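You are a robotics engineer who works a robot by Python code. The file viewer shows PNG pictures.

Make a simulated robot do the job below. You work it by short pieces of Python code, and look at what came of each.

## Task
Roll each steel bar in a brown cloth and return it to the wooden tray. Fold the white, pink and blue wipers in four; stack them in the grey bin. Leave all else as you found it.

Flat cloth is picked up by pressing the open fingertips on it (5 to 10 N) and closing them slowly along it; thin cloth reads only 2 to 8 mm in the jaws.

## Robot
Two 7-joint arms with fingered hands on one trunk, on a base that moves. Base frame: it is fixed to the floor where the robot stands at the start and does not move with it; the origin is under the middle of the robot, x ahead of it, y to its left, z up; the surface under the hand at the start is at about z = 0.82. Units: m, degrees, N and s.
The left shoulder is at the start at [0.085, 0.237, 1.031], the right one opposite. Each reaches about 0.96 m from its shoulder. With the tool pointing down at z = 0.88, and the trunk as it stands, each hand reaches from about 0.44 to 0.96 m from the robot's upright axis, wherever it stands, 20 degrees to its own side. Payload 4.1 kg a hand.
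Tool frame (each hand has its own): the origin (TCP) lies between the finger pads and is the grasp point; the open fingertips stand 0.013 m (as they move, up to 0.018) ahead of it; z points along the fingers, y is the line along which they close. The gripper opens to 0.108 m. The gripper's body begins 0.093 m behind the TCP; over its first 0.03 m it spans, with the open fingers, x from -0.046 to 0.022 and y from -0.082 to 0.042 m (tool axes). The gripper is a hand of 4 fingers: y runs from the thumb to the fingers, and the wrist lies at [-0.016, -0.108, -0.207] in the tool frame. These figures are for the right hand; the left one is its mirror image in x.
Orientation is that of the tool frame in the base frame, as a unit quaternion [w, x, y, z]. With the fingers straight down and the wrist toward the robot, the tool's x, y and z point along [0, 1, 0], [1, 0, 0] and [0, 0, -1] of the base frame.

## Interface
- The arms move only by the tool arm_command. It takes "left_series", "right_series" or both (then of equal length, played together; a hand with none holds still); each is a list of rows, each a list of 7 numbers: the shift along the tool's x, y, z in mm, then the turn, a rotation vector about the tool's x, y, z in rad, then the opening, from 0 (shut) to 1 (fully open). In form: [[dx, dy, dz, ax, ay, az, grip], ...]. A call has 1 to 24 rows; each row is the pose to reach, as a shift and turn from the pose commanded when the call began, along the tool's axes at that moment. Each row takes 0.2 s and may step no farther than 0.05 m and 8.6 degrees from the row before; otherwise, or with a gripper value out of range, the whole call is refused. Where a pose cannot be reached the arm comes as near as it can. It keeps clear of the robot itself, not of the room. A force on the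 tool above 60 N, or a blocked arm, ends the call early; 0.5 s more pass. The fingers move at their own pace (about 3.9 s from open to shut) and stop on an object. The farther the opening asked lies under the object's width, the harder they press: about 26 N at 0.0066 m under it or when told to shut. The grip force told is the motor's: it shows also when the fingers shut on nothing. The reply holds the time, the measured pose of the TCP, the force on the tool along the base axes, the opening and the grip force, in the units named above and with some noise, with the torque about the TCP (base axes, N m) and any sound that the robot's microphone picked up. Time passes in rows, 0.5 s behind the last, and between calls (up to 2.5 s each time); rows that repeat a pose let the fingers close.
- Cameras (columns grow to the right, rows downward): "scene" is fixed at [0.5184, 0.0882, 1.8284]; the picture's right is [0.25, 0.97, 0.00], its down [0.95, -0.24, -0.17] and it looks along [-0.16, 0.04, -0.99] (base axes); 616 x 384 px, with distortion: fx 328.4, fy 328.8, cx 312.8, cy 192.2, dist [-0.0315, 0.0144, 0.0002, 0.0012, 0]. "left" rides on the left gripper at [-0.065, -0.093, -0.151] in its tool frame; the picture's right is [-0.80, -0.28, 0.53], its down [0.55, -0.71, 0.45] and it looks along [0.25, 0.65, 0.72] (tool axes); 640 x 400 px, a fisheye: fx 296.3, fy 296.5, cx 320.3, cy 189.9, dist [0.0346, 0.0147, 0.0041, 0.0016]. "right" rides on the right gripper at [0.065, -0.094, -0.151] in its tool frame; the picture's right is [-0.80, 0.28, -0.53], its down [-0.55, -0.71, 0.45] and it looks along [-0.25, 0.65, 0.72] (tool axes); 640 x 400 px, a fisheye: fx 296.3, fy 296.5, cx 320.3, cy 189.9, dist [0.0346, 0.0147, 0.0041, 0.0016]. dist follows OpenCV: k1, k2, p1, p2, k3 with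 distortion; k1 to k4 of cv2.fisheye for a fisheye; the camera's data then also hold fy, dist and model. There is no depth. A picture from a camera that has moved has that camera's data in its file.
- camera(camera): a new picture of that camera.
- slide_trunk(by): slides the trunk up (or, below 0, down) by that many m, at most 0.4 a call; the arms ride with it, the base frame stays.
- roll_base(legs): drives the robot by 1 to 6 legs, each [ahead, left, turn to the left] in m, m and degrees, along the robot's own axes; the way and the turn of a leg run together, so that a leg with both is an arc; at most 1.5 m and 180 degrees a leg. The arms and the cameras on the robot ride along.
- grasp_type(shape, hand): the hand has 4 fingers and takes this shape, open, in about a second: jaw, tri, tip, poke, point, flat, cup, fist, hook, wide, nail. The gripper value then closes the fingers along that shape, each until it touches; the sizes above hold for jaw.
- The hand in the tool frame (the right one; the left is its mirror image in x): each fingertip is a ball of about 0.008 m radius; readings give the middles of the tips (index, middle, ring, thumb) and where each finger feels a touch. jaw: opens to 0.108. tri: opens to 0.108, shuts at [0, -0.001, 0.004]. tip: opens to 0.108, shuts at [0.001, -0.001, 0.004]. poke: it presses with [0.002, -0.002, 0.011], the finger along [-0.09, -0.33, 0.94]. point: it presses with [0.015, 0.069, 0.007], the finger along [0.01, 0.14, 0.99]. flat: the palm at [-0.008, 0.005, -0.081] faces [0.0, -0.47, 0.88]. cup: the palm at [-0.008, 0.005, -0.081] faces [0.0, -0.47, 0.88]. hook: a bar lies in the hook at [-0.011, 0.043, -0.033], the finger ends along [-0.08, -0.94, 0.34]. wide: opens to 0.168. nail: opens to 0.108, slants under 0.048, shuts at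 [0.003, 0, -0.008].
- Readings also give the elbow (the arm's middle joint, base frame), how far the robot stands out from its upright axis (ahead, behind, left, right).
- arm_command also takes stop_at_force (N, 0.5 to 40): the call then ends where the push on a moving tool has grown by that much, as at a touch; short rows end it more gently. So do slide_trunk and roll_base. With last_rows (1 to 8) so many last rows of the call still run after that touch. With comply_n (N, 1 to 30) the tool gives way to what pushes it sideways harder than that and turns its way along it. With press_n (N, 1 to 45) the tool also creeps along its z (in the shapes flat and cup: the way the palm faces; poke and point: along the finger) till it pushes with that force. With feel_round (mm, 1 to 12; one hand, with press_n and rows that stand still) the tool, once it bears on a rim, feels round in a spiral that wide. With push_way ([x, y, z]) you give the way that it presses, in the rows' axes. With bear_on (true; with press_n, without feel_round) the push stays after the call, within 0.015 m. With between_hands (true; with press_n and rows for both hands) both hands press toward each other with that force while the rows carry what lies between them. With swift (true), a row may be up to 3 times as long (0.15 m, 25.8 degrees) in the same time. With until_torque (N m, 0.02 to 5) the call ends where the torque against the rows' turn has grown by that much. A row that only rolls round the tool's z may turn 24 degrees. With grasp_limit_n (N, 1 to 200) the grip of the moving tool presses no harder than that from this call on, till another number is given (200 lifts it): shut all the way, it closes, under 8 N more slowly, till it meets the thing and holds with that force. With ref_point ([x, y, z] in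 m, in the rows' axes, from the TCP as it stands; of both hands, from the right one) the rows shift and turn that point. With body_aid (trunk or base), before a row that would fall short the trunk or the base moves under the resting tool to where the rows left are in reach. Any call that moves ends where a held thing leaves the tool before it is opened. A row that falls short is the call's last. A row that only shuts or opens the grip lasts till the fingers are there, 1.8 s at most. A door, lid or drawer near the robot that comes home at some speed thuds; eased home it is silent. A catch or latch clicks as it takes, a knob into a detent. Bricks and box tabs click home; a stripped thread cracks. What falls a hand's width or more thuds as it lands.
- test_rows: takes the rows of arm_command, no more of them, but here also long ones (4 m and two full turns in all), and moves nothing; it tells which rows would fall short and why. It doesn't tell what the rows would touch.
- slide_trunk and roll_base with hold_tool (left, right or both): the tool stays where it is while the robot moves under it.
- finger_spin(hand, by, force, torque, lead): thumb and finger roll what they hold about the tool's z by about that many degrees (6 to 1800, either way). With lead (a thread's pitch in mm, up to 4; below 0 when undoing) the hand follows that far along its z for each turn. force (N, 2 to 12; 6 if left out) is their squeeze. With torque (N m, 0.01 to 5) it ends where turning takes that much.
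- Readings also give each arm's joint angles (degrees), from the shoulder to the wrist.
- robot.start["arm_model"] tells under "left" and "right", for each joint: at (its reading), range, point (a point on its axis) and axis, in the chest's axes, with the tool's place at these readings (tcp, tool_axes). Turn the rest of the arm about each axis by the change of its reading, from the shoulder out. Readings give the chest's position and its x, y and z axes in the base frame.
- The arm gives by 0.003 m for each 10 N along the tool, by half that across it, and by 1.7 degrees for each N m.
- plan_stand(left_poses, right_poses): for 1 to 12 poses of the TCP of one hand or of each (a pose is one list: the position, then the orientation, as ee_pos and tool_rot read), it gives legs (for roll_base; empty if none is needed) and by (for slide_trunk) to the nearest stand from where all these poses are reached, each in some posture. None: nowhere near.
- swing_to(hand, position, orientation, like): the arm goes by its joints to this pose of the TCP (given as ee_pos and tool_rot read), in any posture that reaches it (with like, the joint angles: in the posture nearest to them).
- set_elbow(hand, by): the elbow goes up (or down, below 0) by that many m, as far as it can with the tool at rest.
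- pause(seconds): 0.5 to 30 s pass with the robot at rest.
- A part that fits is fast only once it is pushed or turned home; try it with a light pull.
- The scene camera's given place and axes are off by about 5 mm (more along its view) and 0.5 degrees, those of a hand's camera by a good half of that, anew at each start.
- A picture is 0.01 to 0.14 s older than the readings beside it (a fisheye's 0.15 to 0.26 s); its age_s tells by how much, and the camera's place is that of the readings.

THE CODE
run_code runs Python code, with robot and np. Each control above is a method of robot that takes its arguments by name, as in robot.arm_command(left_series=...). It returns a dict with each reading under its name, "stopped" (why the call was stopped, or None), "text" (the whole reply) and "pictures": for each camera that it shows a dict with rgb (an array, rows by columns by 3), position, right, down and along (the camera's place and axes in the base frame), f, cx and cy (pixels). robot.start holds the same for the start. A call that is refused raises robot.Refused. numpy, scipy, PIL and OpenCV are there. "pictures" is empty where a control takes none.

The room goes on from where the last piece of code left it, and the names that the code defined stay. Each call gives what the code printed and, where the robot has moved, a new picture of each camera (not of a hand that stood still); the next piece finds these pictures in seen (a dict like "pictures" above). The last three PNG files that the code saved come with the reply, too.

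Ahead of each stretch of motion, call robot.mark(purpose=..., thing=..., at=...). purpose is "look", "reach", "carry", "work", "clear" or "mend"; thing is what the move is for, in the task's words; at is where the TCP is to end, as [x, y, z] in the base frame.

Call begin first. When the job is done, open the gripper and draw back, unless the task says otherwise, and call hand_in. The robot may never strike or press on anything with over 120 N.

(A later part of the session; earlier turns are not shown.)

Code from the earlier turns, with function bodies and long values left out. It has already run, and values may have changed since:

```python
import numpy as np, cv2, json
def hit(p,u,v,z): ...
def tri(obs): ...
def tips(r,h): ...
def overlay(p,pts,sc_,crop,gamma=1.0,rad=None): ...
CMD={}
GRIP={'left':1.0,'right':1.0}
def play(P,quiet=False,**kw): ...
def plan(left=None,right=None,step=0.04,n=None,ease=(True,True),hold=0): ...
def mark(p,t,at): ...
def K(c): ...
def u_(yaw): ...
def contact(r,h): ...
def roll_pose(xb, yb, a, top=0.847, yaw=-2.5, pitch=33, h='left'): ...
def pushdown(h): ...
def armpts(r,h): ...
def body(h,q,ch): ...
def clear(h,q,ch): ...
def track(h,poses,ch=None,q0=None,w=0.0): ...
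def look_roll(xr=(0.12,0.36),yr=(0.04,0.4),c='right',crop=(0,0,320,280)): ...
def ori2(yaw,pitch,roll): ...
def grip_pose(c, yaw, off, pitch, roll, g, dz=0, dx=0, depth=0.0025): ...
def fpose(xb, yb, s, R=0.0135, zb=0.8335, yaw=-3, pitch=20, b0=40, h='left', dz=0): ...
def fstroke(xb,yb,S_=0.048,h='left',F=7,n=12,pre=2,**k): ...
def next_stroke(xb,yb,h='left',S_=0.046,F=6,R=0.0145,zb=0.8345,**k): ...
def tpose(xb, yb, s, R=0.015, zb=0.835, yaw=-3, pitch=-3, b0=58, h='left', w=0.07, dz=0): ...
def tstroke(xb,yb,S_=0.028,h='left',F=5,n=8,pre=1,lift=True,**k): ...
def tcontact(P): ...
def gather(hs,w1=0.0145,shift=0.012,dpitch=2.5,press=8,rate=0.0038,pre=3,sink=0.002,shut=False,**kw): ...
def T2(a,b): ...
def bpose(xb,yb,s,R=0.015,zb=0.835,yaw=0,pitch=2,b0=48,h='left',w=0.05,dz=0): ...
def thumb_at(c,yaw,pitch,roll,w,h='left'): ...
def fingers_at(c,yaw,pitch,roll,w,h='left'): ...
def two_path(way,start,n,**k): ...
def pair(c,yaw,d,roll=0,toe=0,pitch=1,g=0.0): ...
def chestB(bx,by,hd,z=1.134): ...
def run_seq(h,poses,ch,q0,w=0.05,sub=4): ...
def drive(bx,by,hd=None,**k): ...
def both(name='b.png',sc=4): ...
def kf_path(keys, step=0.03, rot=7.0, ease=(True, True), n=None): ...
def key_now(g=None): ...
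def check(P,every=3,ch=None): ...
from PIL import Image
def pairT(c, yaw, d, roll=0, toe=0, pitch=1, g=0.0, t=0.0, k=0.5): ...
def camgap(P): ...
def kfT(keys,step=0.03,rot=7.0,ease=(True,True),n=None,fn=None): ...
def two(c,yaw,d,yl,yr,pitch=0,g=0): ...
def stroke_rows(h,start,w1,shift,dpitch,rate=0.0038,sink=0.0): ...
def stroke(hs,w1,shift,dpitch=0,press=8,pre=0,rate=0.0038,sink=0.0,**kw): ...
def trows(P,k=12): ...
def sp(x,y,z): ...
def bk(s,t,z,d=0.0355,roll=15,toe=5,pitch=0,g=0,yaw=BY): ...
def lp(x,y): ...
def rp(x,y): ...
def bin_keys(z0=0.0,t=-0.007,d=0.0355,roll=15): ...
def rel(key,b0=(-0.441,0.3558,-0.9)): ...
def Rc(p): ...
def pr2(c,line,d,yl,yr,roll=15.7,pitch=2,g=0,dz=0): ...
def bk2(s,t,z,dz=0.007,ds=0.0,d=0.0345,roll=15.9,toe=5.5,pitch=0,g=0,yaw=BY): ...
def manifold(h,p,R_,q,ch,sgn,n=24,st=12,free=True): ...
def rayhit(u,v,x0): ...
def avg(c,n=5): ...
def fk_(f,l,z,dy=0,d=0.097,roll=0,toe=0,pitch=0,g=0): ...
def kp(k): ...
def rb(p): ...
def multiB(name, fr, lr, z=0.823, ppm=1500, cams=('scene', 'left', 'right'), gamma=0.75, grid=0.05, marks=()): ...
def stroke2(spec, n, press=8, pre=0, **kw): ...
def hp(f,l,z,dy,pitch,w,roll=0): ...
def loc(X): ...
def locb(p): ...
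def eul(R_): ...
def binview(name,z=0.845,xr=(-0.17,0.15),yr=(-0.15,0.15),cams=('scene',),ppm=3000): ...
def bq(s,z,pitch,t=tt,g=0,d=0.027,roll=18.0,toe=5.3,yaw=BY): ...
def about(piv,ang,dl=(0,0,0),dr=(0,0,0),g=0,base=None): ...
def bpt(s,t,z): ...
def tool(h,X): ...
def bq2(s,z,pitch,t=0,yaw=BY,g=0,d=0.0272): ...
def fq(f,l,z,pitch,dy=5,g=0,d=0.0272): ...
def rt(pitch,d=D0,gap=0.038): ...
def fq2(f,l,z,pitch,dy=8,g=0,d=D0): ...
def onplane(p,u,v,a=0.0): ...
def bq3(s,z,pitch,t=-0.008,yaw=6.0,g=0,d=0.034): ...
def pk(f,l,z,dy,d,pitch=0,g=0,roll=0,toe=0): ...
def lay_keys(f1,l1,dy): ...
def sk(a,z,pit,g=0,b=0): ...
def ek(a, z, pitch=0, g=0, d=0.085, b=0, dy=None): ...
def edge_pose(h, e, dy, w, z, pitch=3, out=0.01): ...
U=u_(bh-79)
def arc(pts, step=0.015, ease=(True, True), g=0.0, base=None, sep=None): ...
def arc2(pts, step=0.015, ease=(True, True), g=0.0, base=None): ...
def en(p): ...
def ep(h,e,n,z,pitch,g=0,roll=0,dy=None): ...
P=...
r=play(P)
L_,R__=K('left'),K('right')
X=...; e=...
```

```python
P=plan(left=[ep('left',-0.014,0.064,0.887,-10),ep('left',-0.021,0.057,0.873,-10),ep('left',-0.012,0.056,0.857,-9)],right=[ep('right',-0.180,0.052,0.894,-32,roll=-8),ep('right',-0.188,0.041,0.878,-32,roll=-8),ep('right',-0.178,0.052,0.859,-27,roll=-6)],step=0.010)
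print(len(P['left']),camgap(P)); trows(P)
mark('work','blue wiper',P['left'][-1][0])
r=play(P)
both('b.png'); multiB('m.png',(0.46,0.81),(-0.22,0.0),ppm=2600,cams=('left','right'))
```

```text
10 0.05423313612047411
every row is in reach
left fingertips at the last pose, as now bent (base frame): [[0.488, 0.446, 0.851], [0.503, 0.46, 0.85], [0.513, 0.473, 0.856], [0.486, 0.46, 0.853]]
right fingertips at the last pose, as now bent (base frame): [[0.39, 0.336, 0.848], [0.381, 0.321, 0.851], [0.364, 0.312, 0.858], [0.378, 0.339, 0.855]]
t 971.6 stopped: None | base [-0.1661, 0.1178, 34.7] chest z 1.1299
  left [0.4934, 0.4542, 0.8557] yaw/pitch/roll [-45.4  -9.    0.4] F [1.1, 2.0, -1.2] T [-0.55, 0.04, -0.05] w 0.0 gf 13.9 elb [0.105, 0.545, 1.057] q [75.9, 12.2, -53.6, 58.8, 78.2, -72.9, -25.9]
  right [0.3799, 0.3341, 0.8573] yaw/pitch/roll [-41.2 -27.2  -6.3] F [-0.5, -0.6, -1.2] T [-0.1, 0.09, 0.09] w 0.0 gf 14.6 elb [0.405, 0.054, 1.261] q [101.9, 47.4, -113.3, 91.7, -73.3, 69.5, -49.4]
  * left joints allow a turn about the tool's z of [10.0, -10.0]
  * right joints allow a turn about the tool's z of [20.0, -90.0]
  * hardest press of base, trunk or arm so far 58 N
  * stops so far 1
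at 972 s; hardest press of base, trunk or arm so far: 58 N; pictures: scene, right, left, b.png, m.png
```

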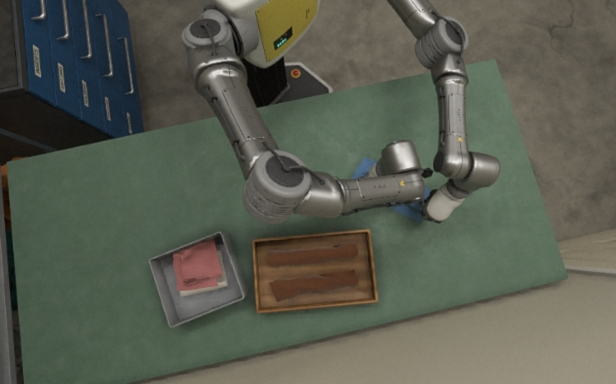

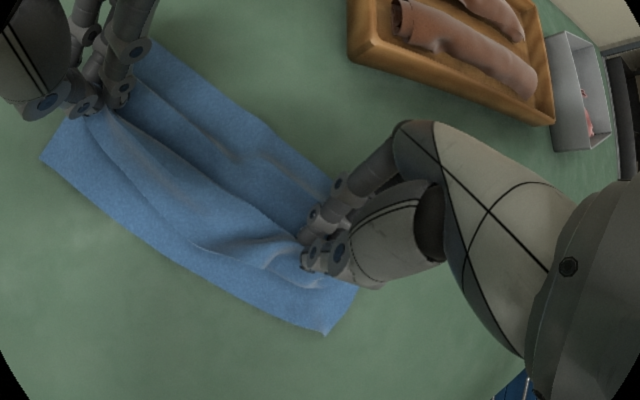

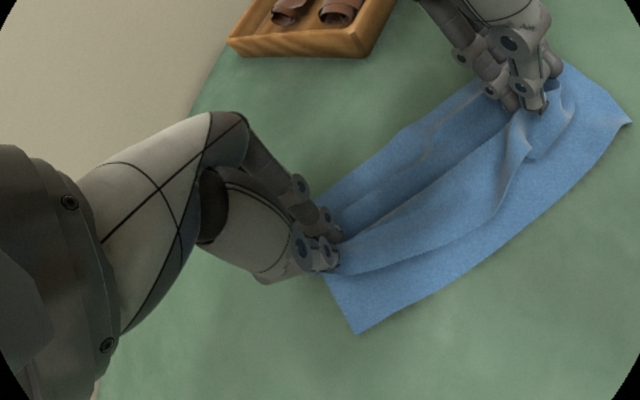

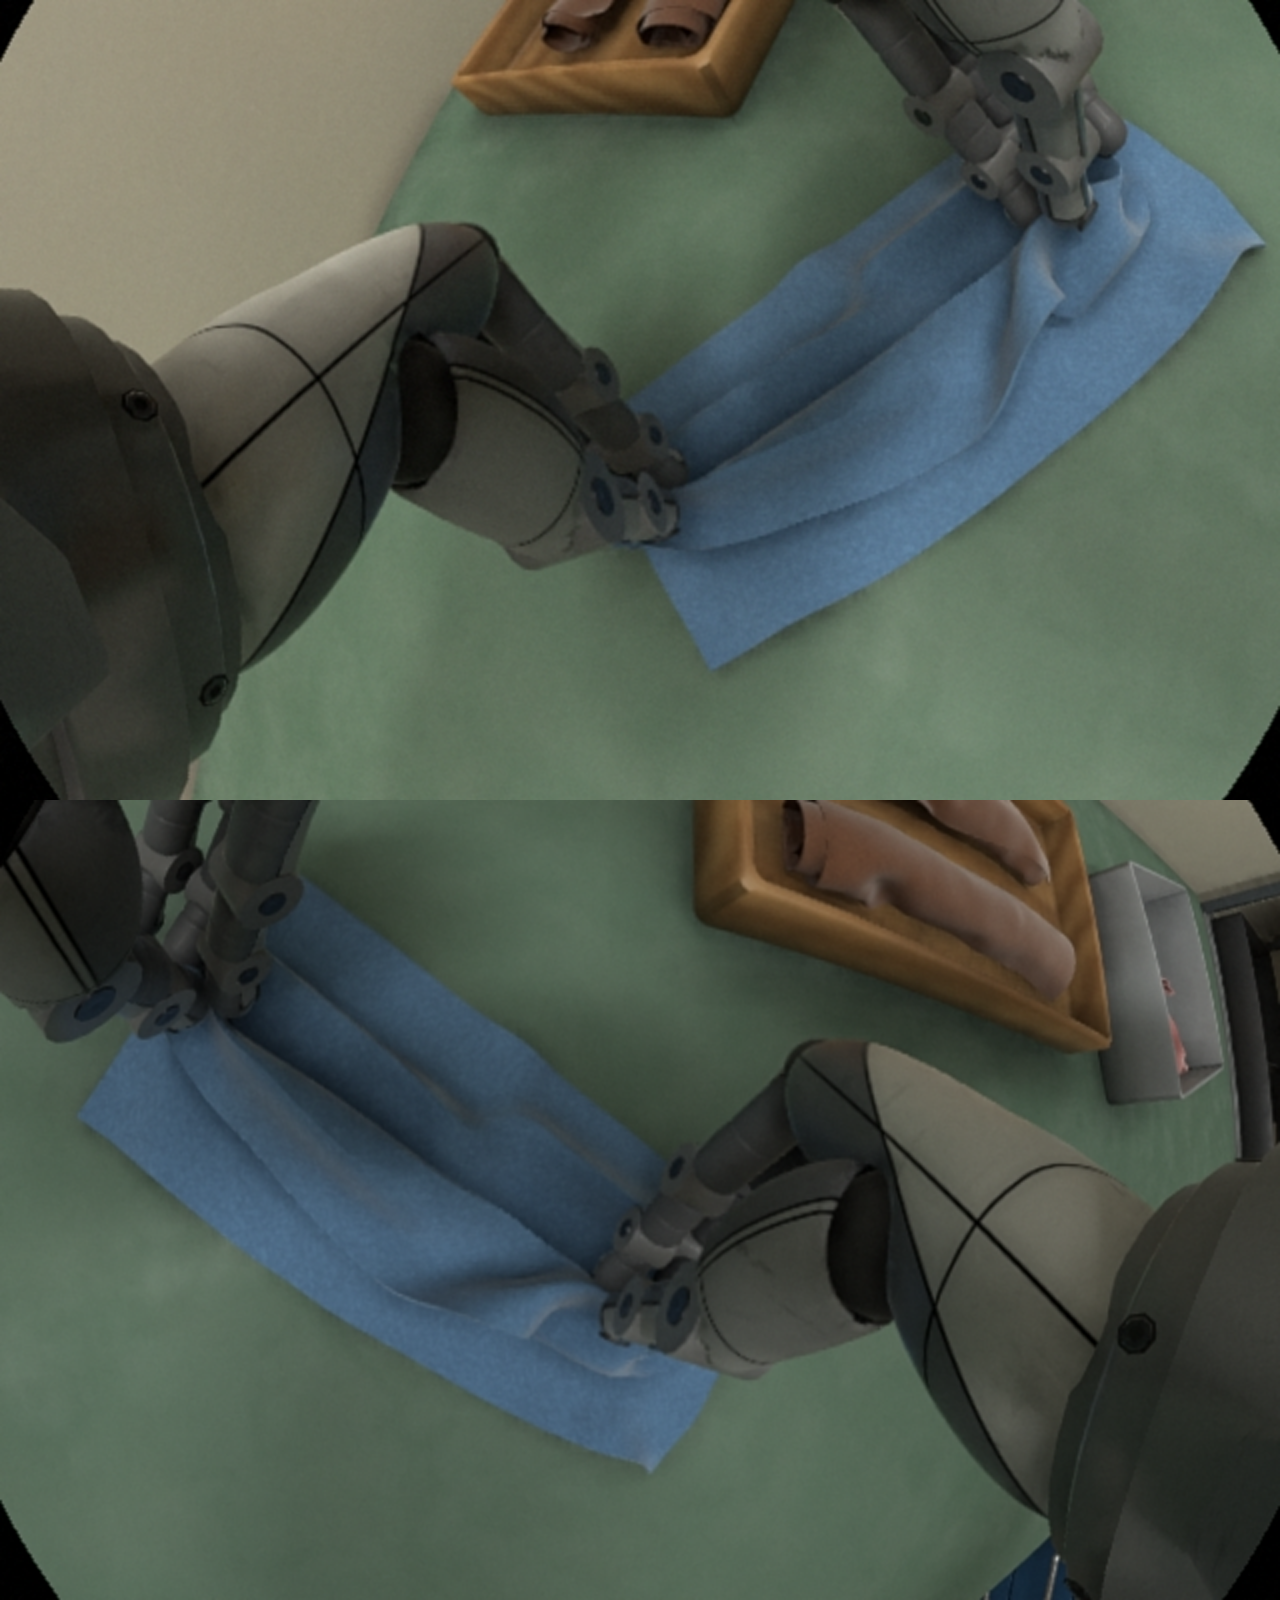

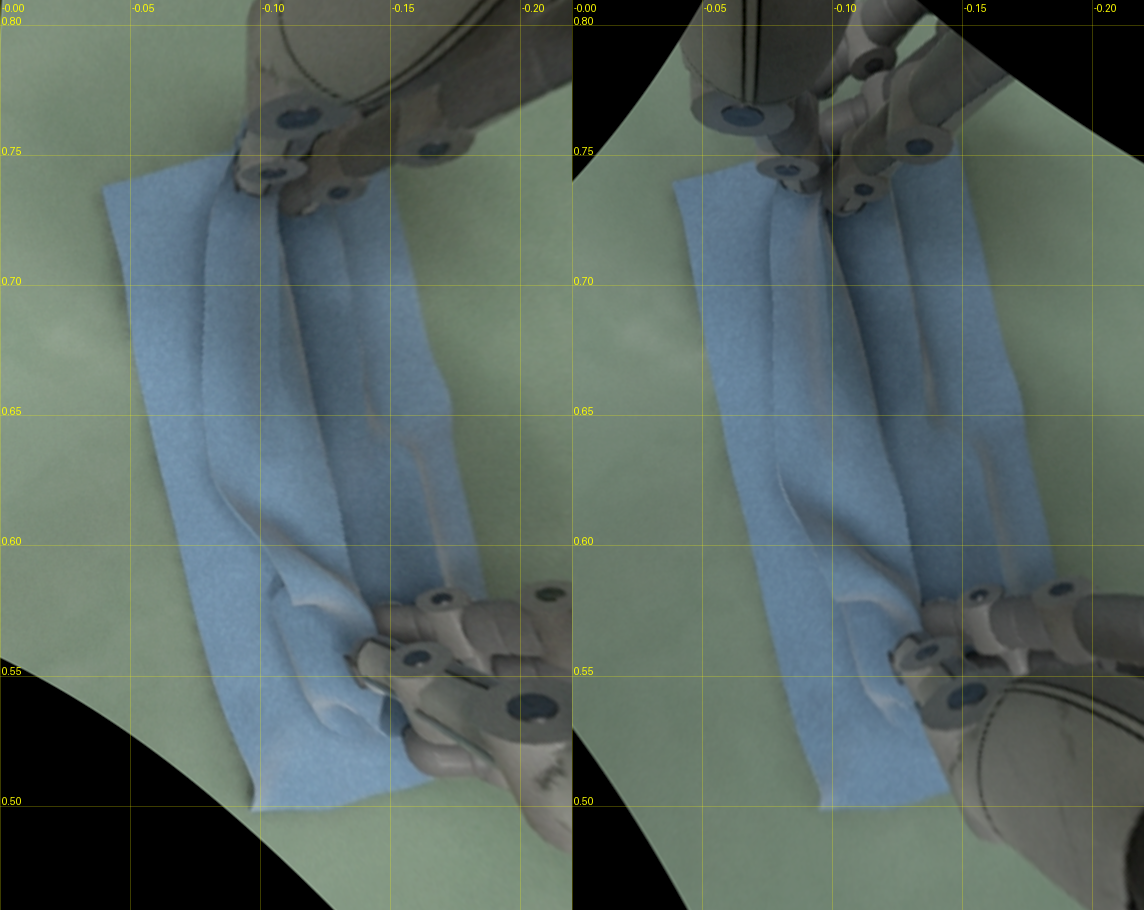

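```python
P=plan(left=[ep('left',-0.013,0.064,0.849,-5),ep('left',-0.014,0.069,0.8405,2)],right=[ep('right',-0.177,0.062,0.852,-15,roll=-3),ep('right',-0.178,0.068,0.8415,1)],step=0.02)
print(len(P['left']),camgap(P)); trows(P)
mark('work','blue wiper',P['left'][-1][0])
r=play(P)
for h in P: print([en(t) for t in tips(r,h)])
both('b.png'); avg('scene',4); multiB('m.png',(0.46,0.81),(-0.22,0.0),ppm=2600)
```

```text
10 0.040417111653947665
every row is in reach
left fingertips at the last pose, as now bent (base frame): [[0.497, 0.435, 0.835], [0.512, 0.449, 0.834], [0.521, 0.463, 0.839], [0.495, 0.449, 0.835]]
right fingertips at the last pose, as now bent (base frame): [[0.405, 0.324, 0.835], [0.395, 0.309, 0.837], [0.377, 0.301, 0.839], [0.391, 0.327, 0.836]]
t 974.2 stopped: None | base [-0.1661, 0.1178, 34.7] chest z 1.1305
  left [0.5019, 0.4441, 0.84] yaw/pitch/roll [-45.4   2.4   0. ] F [-1.0, 1.7, 1.4] T [-0.28, -0.13, -0.04] w 0.0 gf 13.8 elb [0.085, 0.561, 1.027] q [70.3, 14.2, -50.7, 63.2, 80.0, -64.1, -29.0]
  right [0.3922, 0.3233, 0.84] yaw/pitch/roll [-41.2   0.9  -0.2] F [-0.9, 0.0, 0.1] T [0.05, -0.23, 0.12] w 0.0 gf 14.3 elb [0.358, 0.158, 1.284] q [109.6, 31.2, -123.1, 93.3, -85.9, 78.3, -28.7]
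  * left joints allow a turn about the tool's z of [20.0, 0.0]
  * right joints allow a turn about the tool's z of [0.0, -200.0]
  * hardest press of base, trunk or arm so far 58 N
  * stops so far 1
[array([-0.025,  0.069,  0.836]), array([-0.005,  0.072,  0.835]), array([0.013, 0.07 , 0.839]), array([-0.015,  0.06 ,  0.836])]
[array([-0.169,  0.077,  0.834]), array([-0.188,  0.074,  0.839]), array([-0.205,  0.069,  0.84 ]), array([-0.176,  0.065,  0.837])]
at 974 s; hardest press of base, trunk or arm so far: 58 N; pictures: scene, right, left, b.png, m.png
```

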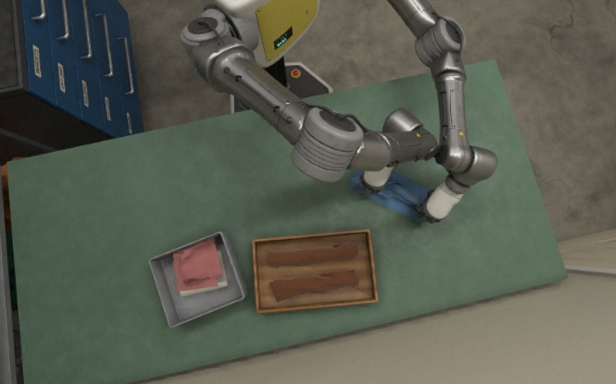

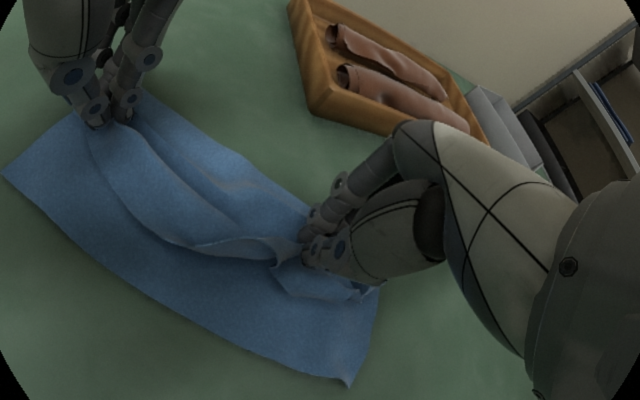

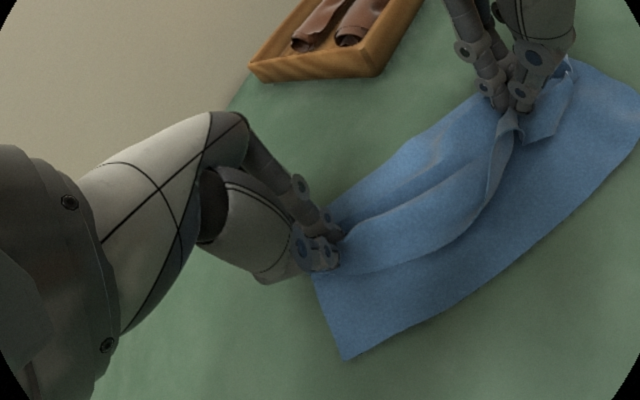

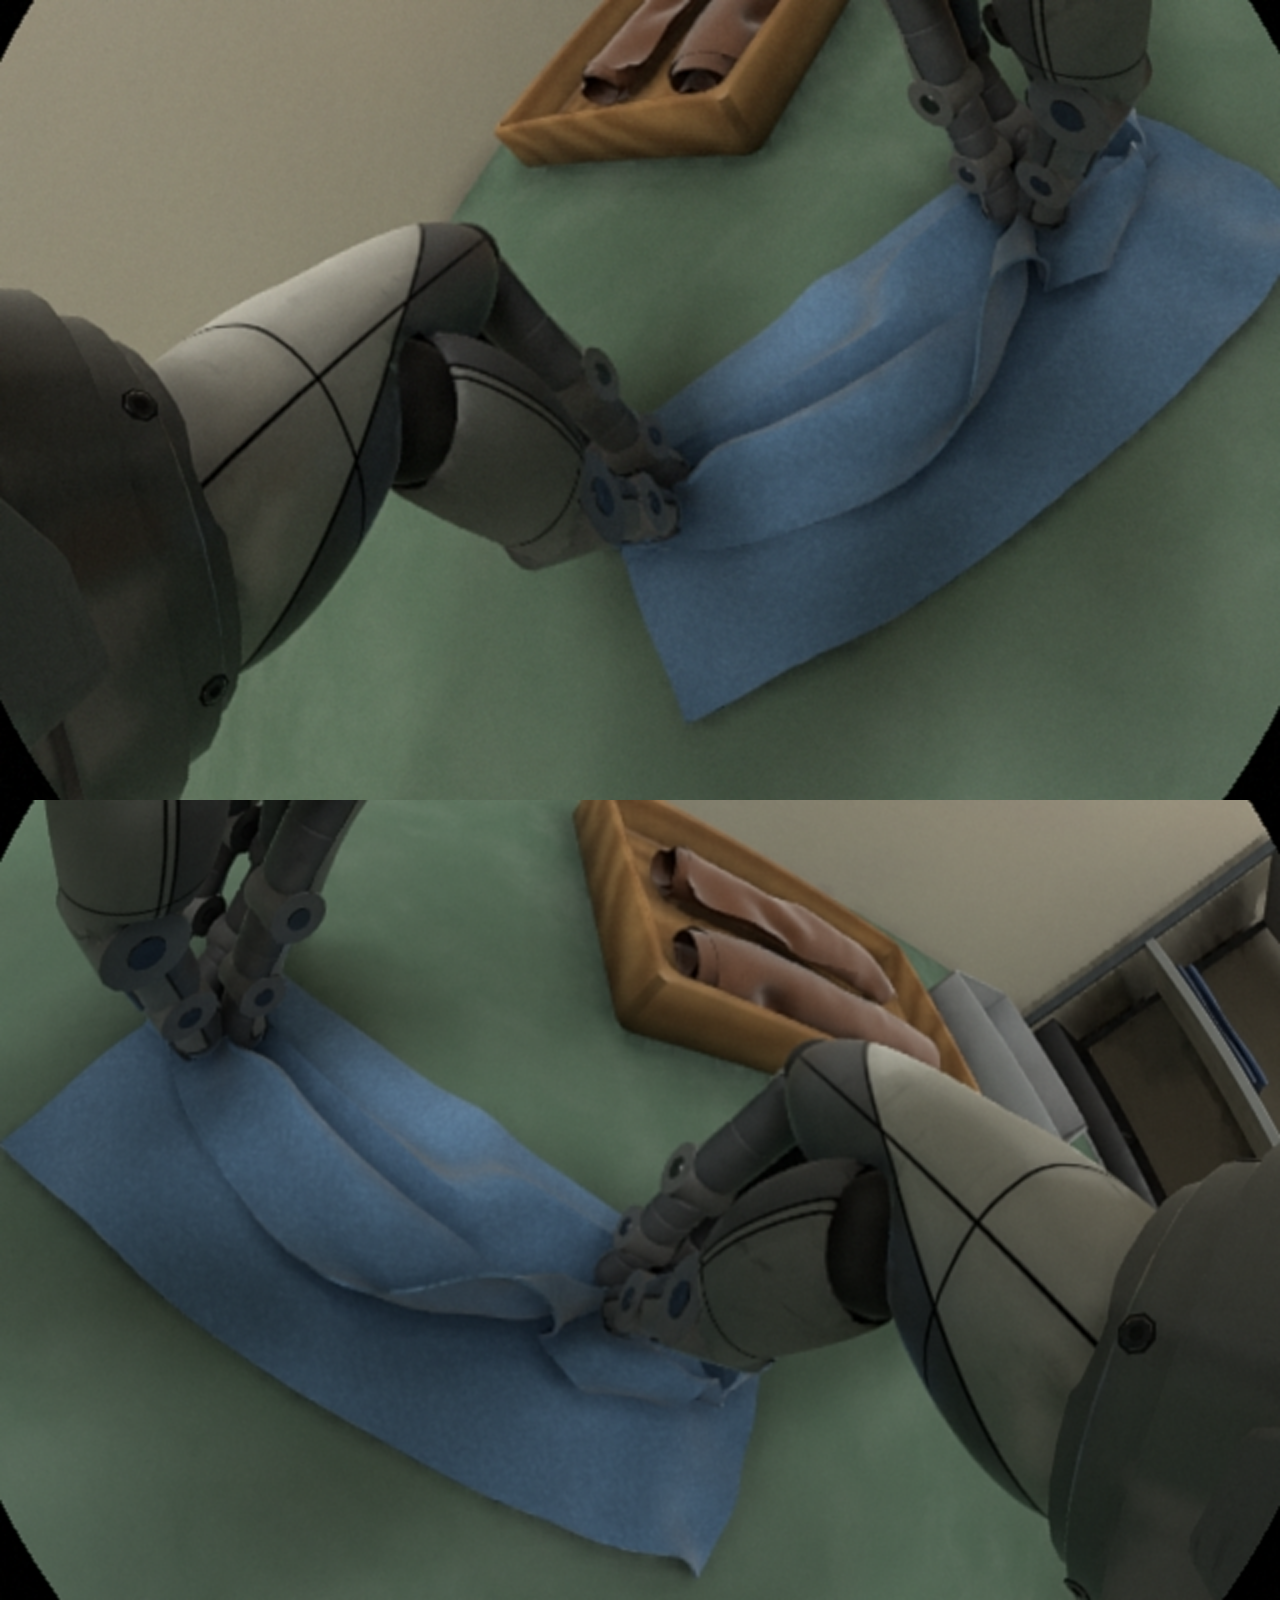

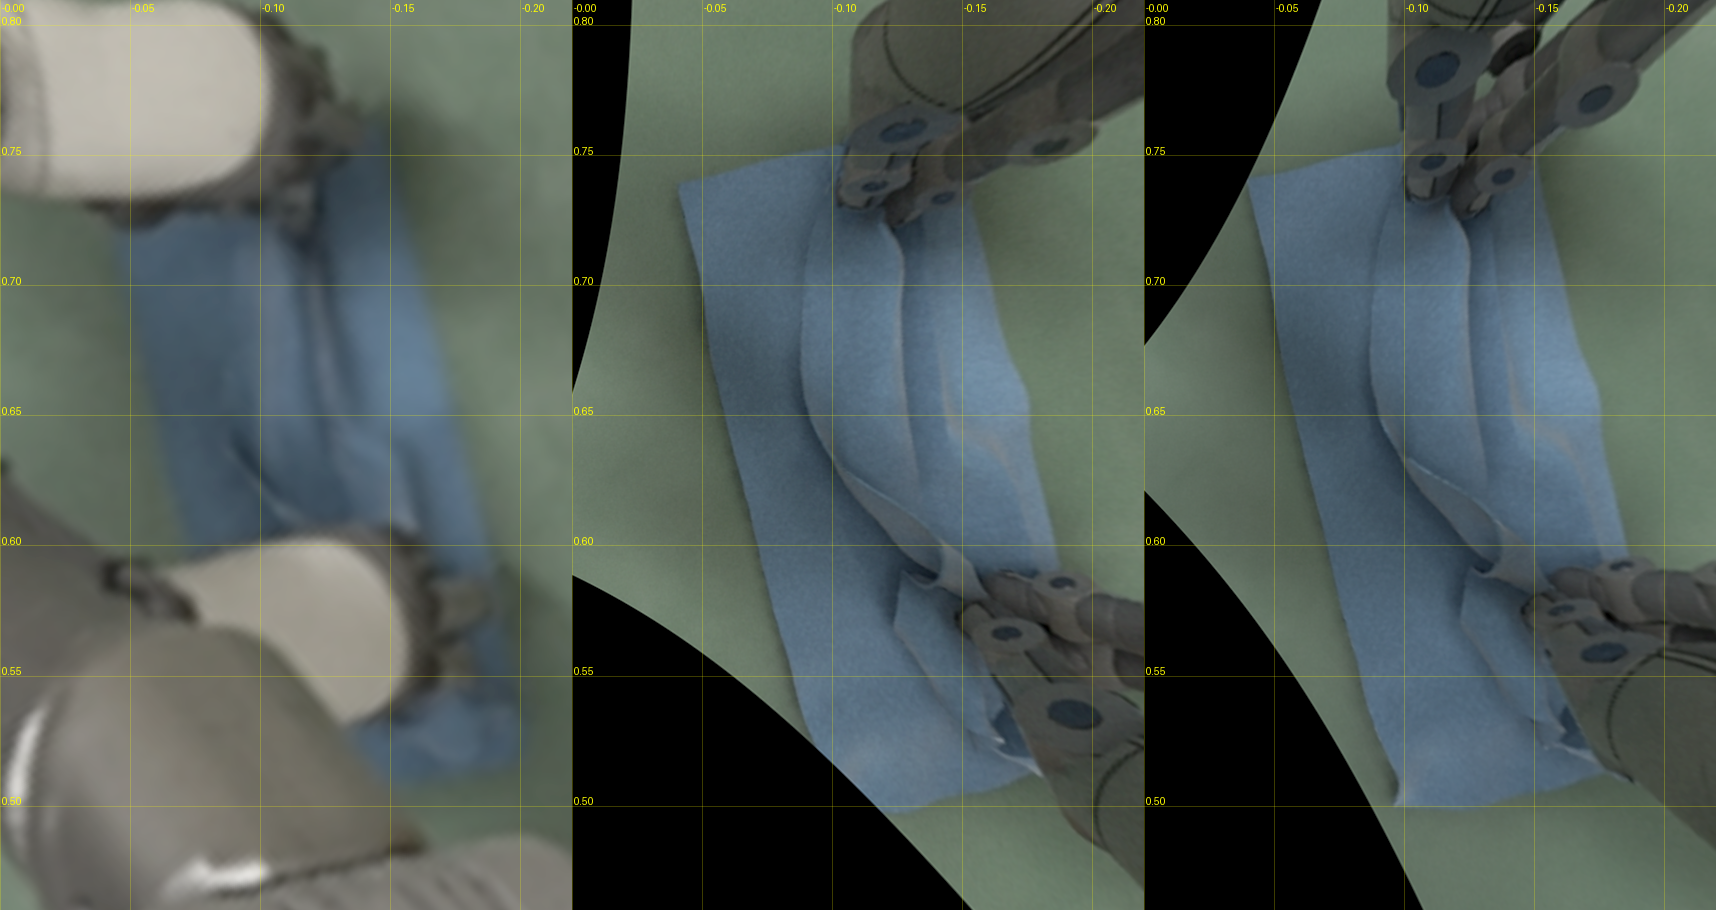

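```python
mark('work','blue wiper',CMD['left'][0]-U*0.027)
r=stroke2({'left':(0.0,0.052,-0.028,2.0,0.003),'right':(0.0,0.052,-0.028,3.0,0.003)},10,press=4,pre=2,grasp_limit_n=200)
for h in P: print([en(t) for t in tips(r,h)])
both('b.png'); avg('scene',4); multiB('m.png',(0.46,0.81),(-0.22,0.0),ppm=2600)
```

```text
t 977.1 stopped: None | base [-0.1661, 0.1178, 34.7] chest z 1.1305
  left [0.4815, 0.4645, 0.8364] yaw/pitch/roll [-45.5   4.1  -0.1] F [0.3, 3.1, 0.9] T [-0.49, -0.09, -0.23] w 0.0408 gf 0.1 elb [0.061, 0.585, 1.012] q [66.8, 18.3, -49.3, 69.1, 80.3, -64.0, -29.0]
  right [0.3706, 0.3419, 0.8379] yaw/pitch/roll [-41.2   4.   -0.1] F [0.2, 0.0, 3.0] T [-0.03, -0.01, 0.2] w 0.0479 gf 0.0 elb [0.341, 0.188, 1.277] q [109.9, 25.9, -122.4, 91.3, -84.8, 81.4, -25.9]
  * left joints allow a turn about the tool's z of [30.0, 0.0]
  * right joints allow a turn about the tool's z of [0.0, -200.0]
  * hardest press of base, trunk or arm so far 58 N
  * stops so far 1
left [[0.726, -0.116, 0.833], [0.745, -0.113, 0.834], [0.761, -0.11, 0.839], [0.727, -0.053, 0.831]]
right [[0.585, -0.15, 0.836], [0.566, -0.154, 0.836], [0.55, -0.159, 0.84], [0.557, -0.088, 0.833]]
[array([-0.024,  0.07 ,  0.833]), array([-0.005,  0.072,  0.834]), array([0.011, 0.073, 0.839]), array([-0.008,  0.009,  0.831])]
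[array([-0.169,  0.07 ,  0.836]), array([-0.189,  0.069,  0.836]), array([-0.206,  0.07 ,  0.84 ]), array([-0.182,  0.003,  0.833])]
at 977 s; hardest press of base, trunk or arm so far: 58 N; pictures: scene, right, left, b.png, m.png
```

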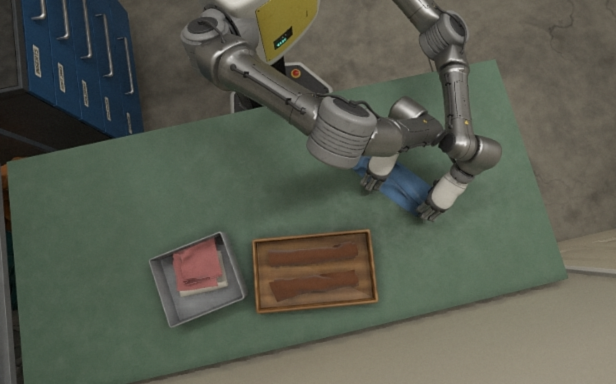

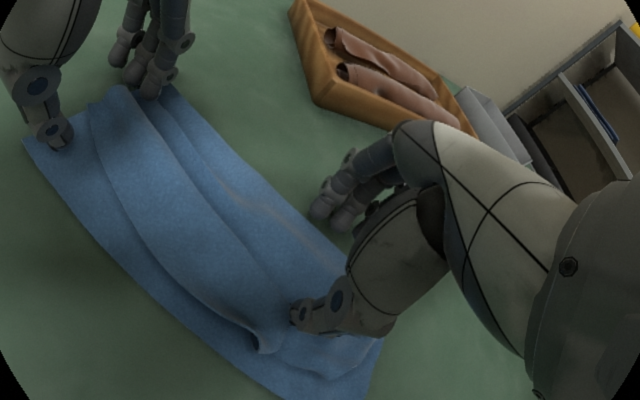

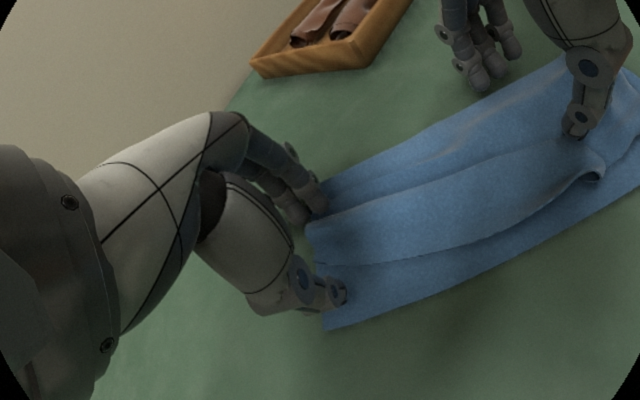

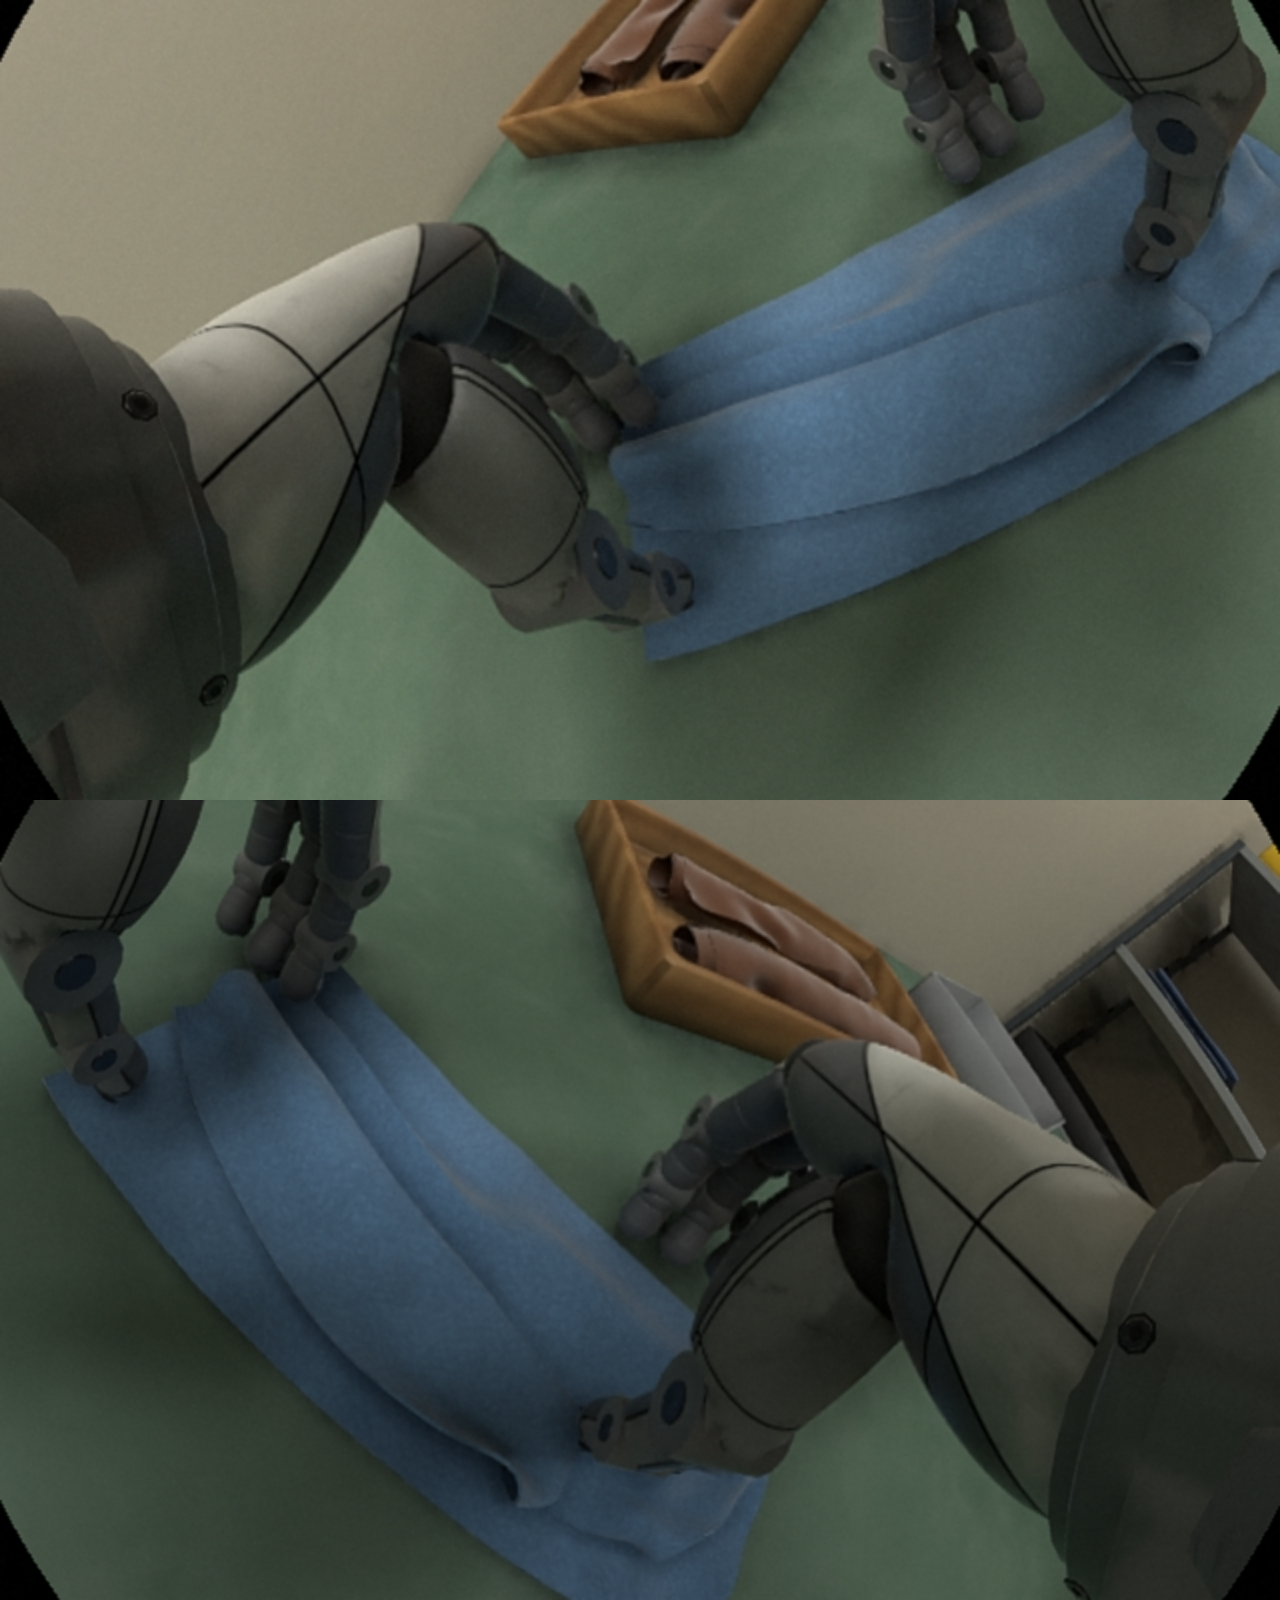

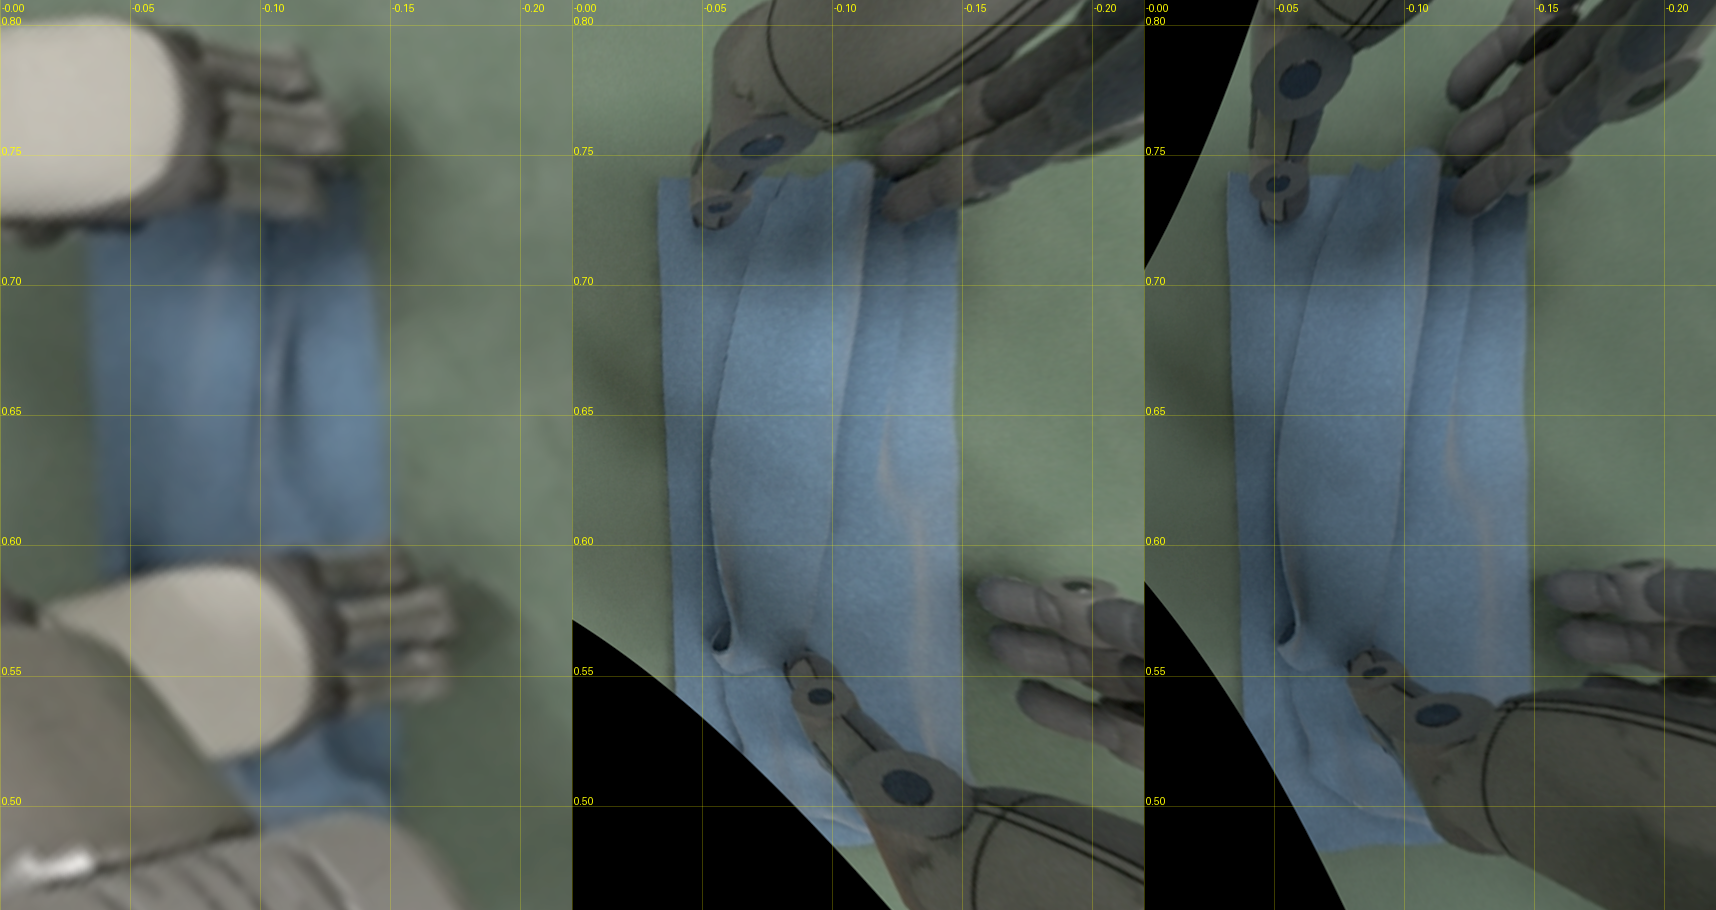

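```python
Lh=hp(0.722,-0.100,0.868,-84,1,0.034); Rh=hp(0.538,-0.098,0.872,-82,1,0.04)
P=plan(left=[(CMD['left'][0]+[0,0,0.02],CMD['left'][1],GRIP['left']),Lh],right=[(CMD['right'][0]+[0,0,0.02],CMD['right'][1],GRIP['right']),Rh],step=0.015)
print(len(P['left']),camgap(P)); trows(P)
mark('mend','blue wiper',Lh[0])
r=play(P)
both('b.png'); avg('scene',4); multiB('m.png',(0.45,0.79),(-0.20,0.02),ppm=2600)
```

```text
6 0.04345896051424503
every row is in reach
left fingertips at the last pose, as now bent (base frame): [[0.5, 0.415, 0.864], [0.515, 0.427, 0.865], [0.528, 0.438, 0.87], [0.465, 0.474, 0.865]]
right fingertips at the last pose, as now bent (base frame): [[0.362, 0.325, 0.868], [0.349, 0.311, 0.868], [0.335, 0.299, 0.872], [0.302, 0.371, 0.869]]
t 979.9 stopped: None | base [-0.1661, 0.1178, 34.7] chest z 1.1304
  left [0.4857, 0.4462, 0.869] yaw/pitch/roll [-49.1   1.1   0.1] F [-0.2, 2.7, 0.4] T [-0.48, -0.01, -0.09] w 0.0332 gf 0.0 elb [0.08, 0.574, 1.038] q [71.2, 16.6, -49.5, 67.8, 81.8, -68.7, -29.2]
  right [0.3326, 0.3436, 0.8713] yaw/pitch/roll [-47.1   0.9  -0.3] F [-1.4, -0.3, -0.2] T [0.03, -0.19, 0.18] w 0.0392 gf 0.0 elb [0.337, 0.181, 1.298] q [112.5, 27.5, -118.7, 94.5, -78.4, 84.1, -21.1]
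  * left joints allow a turn about the tool's z of [20.0, 0.0]
  * right joints allow a turn about the tool's z of [0.0, -220.0]
  * hardest press of base, trunk or arm so far 58 N
  * stops so far 1
at 980 s; hardest press of base, trunk or arm so far: 58 N; pictures: scene, right, left, b.png, m.png
```

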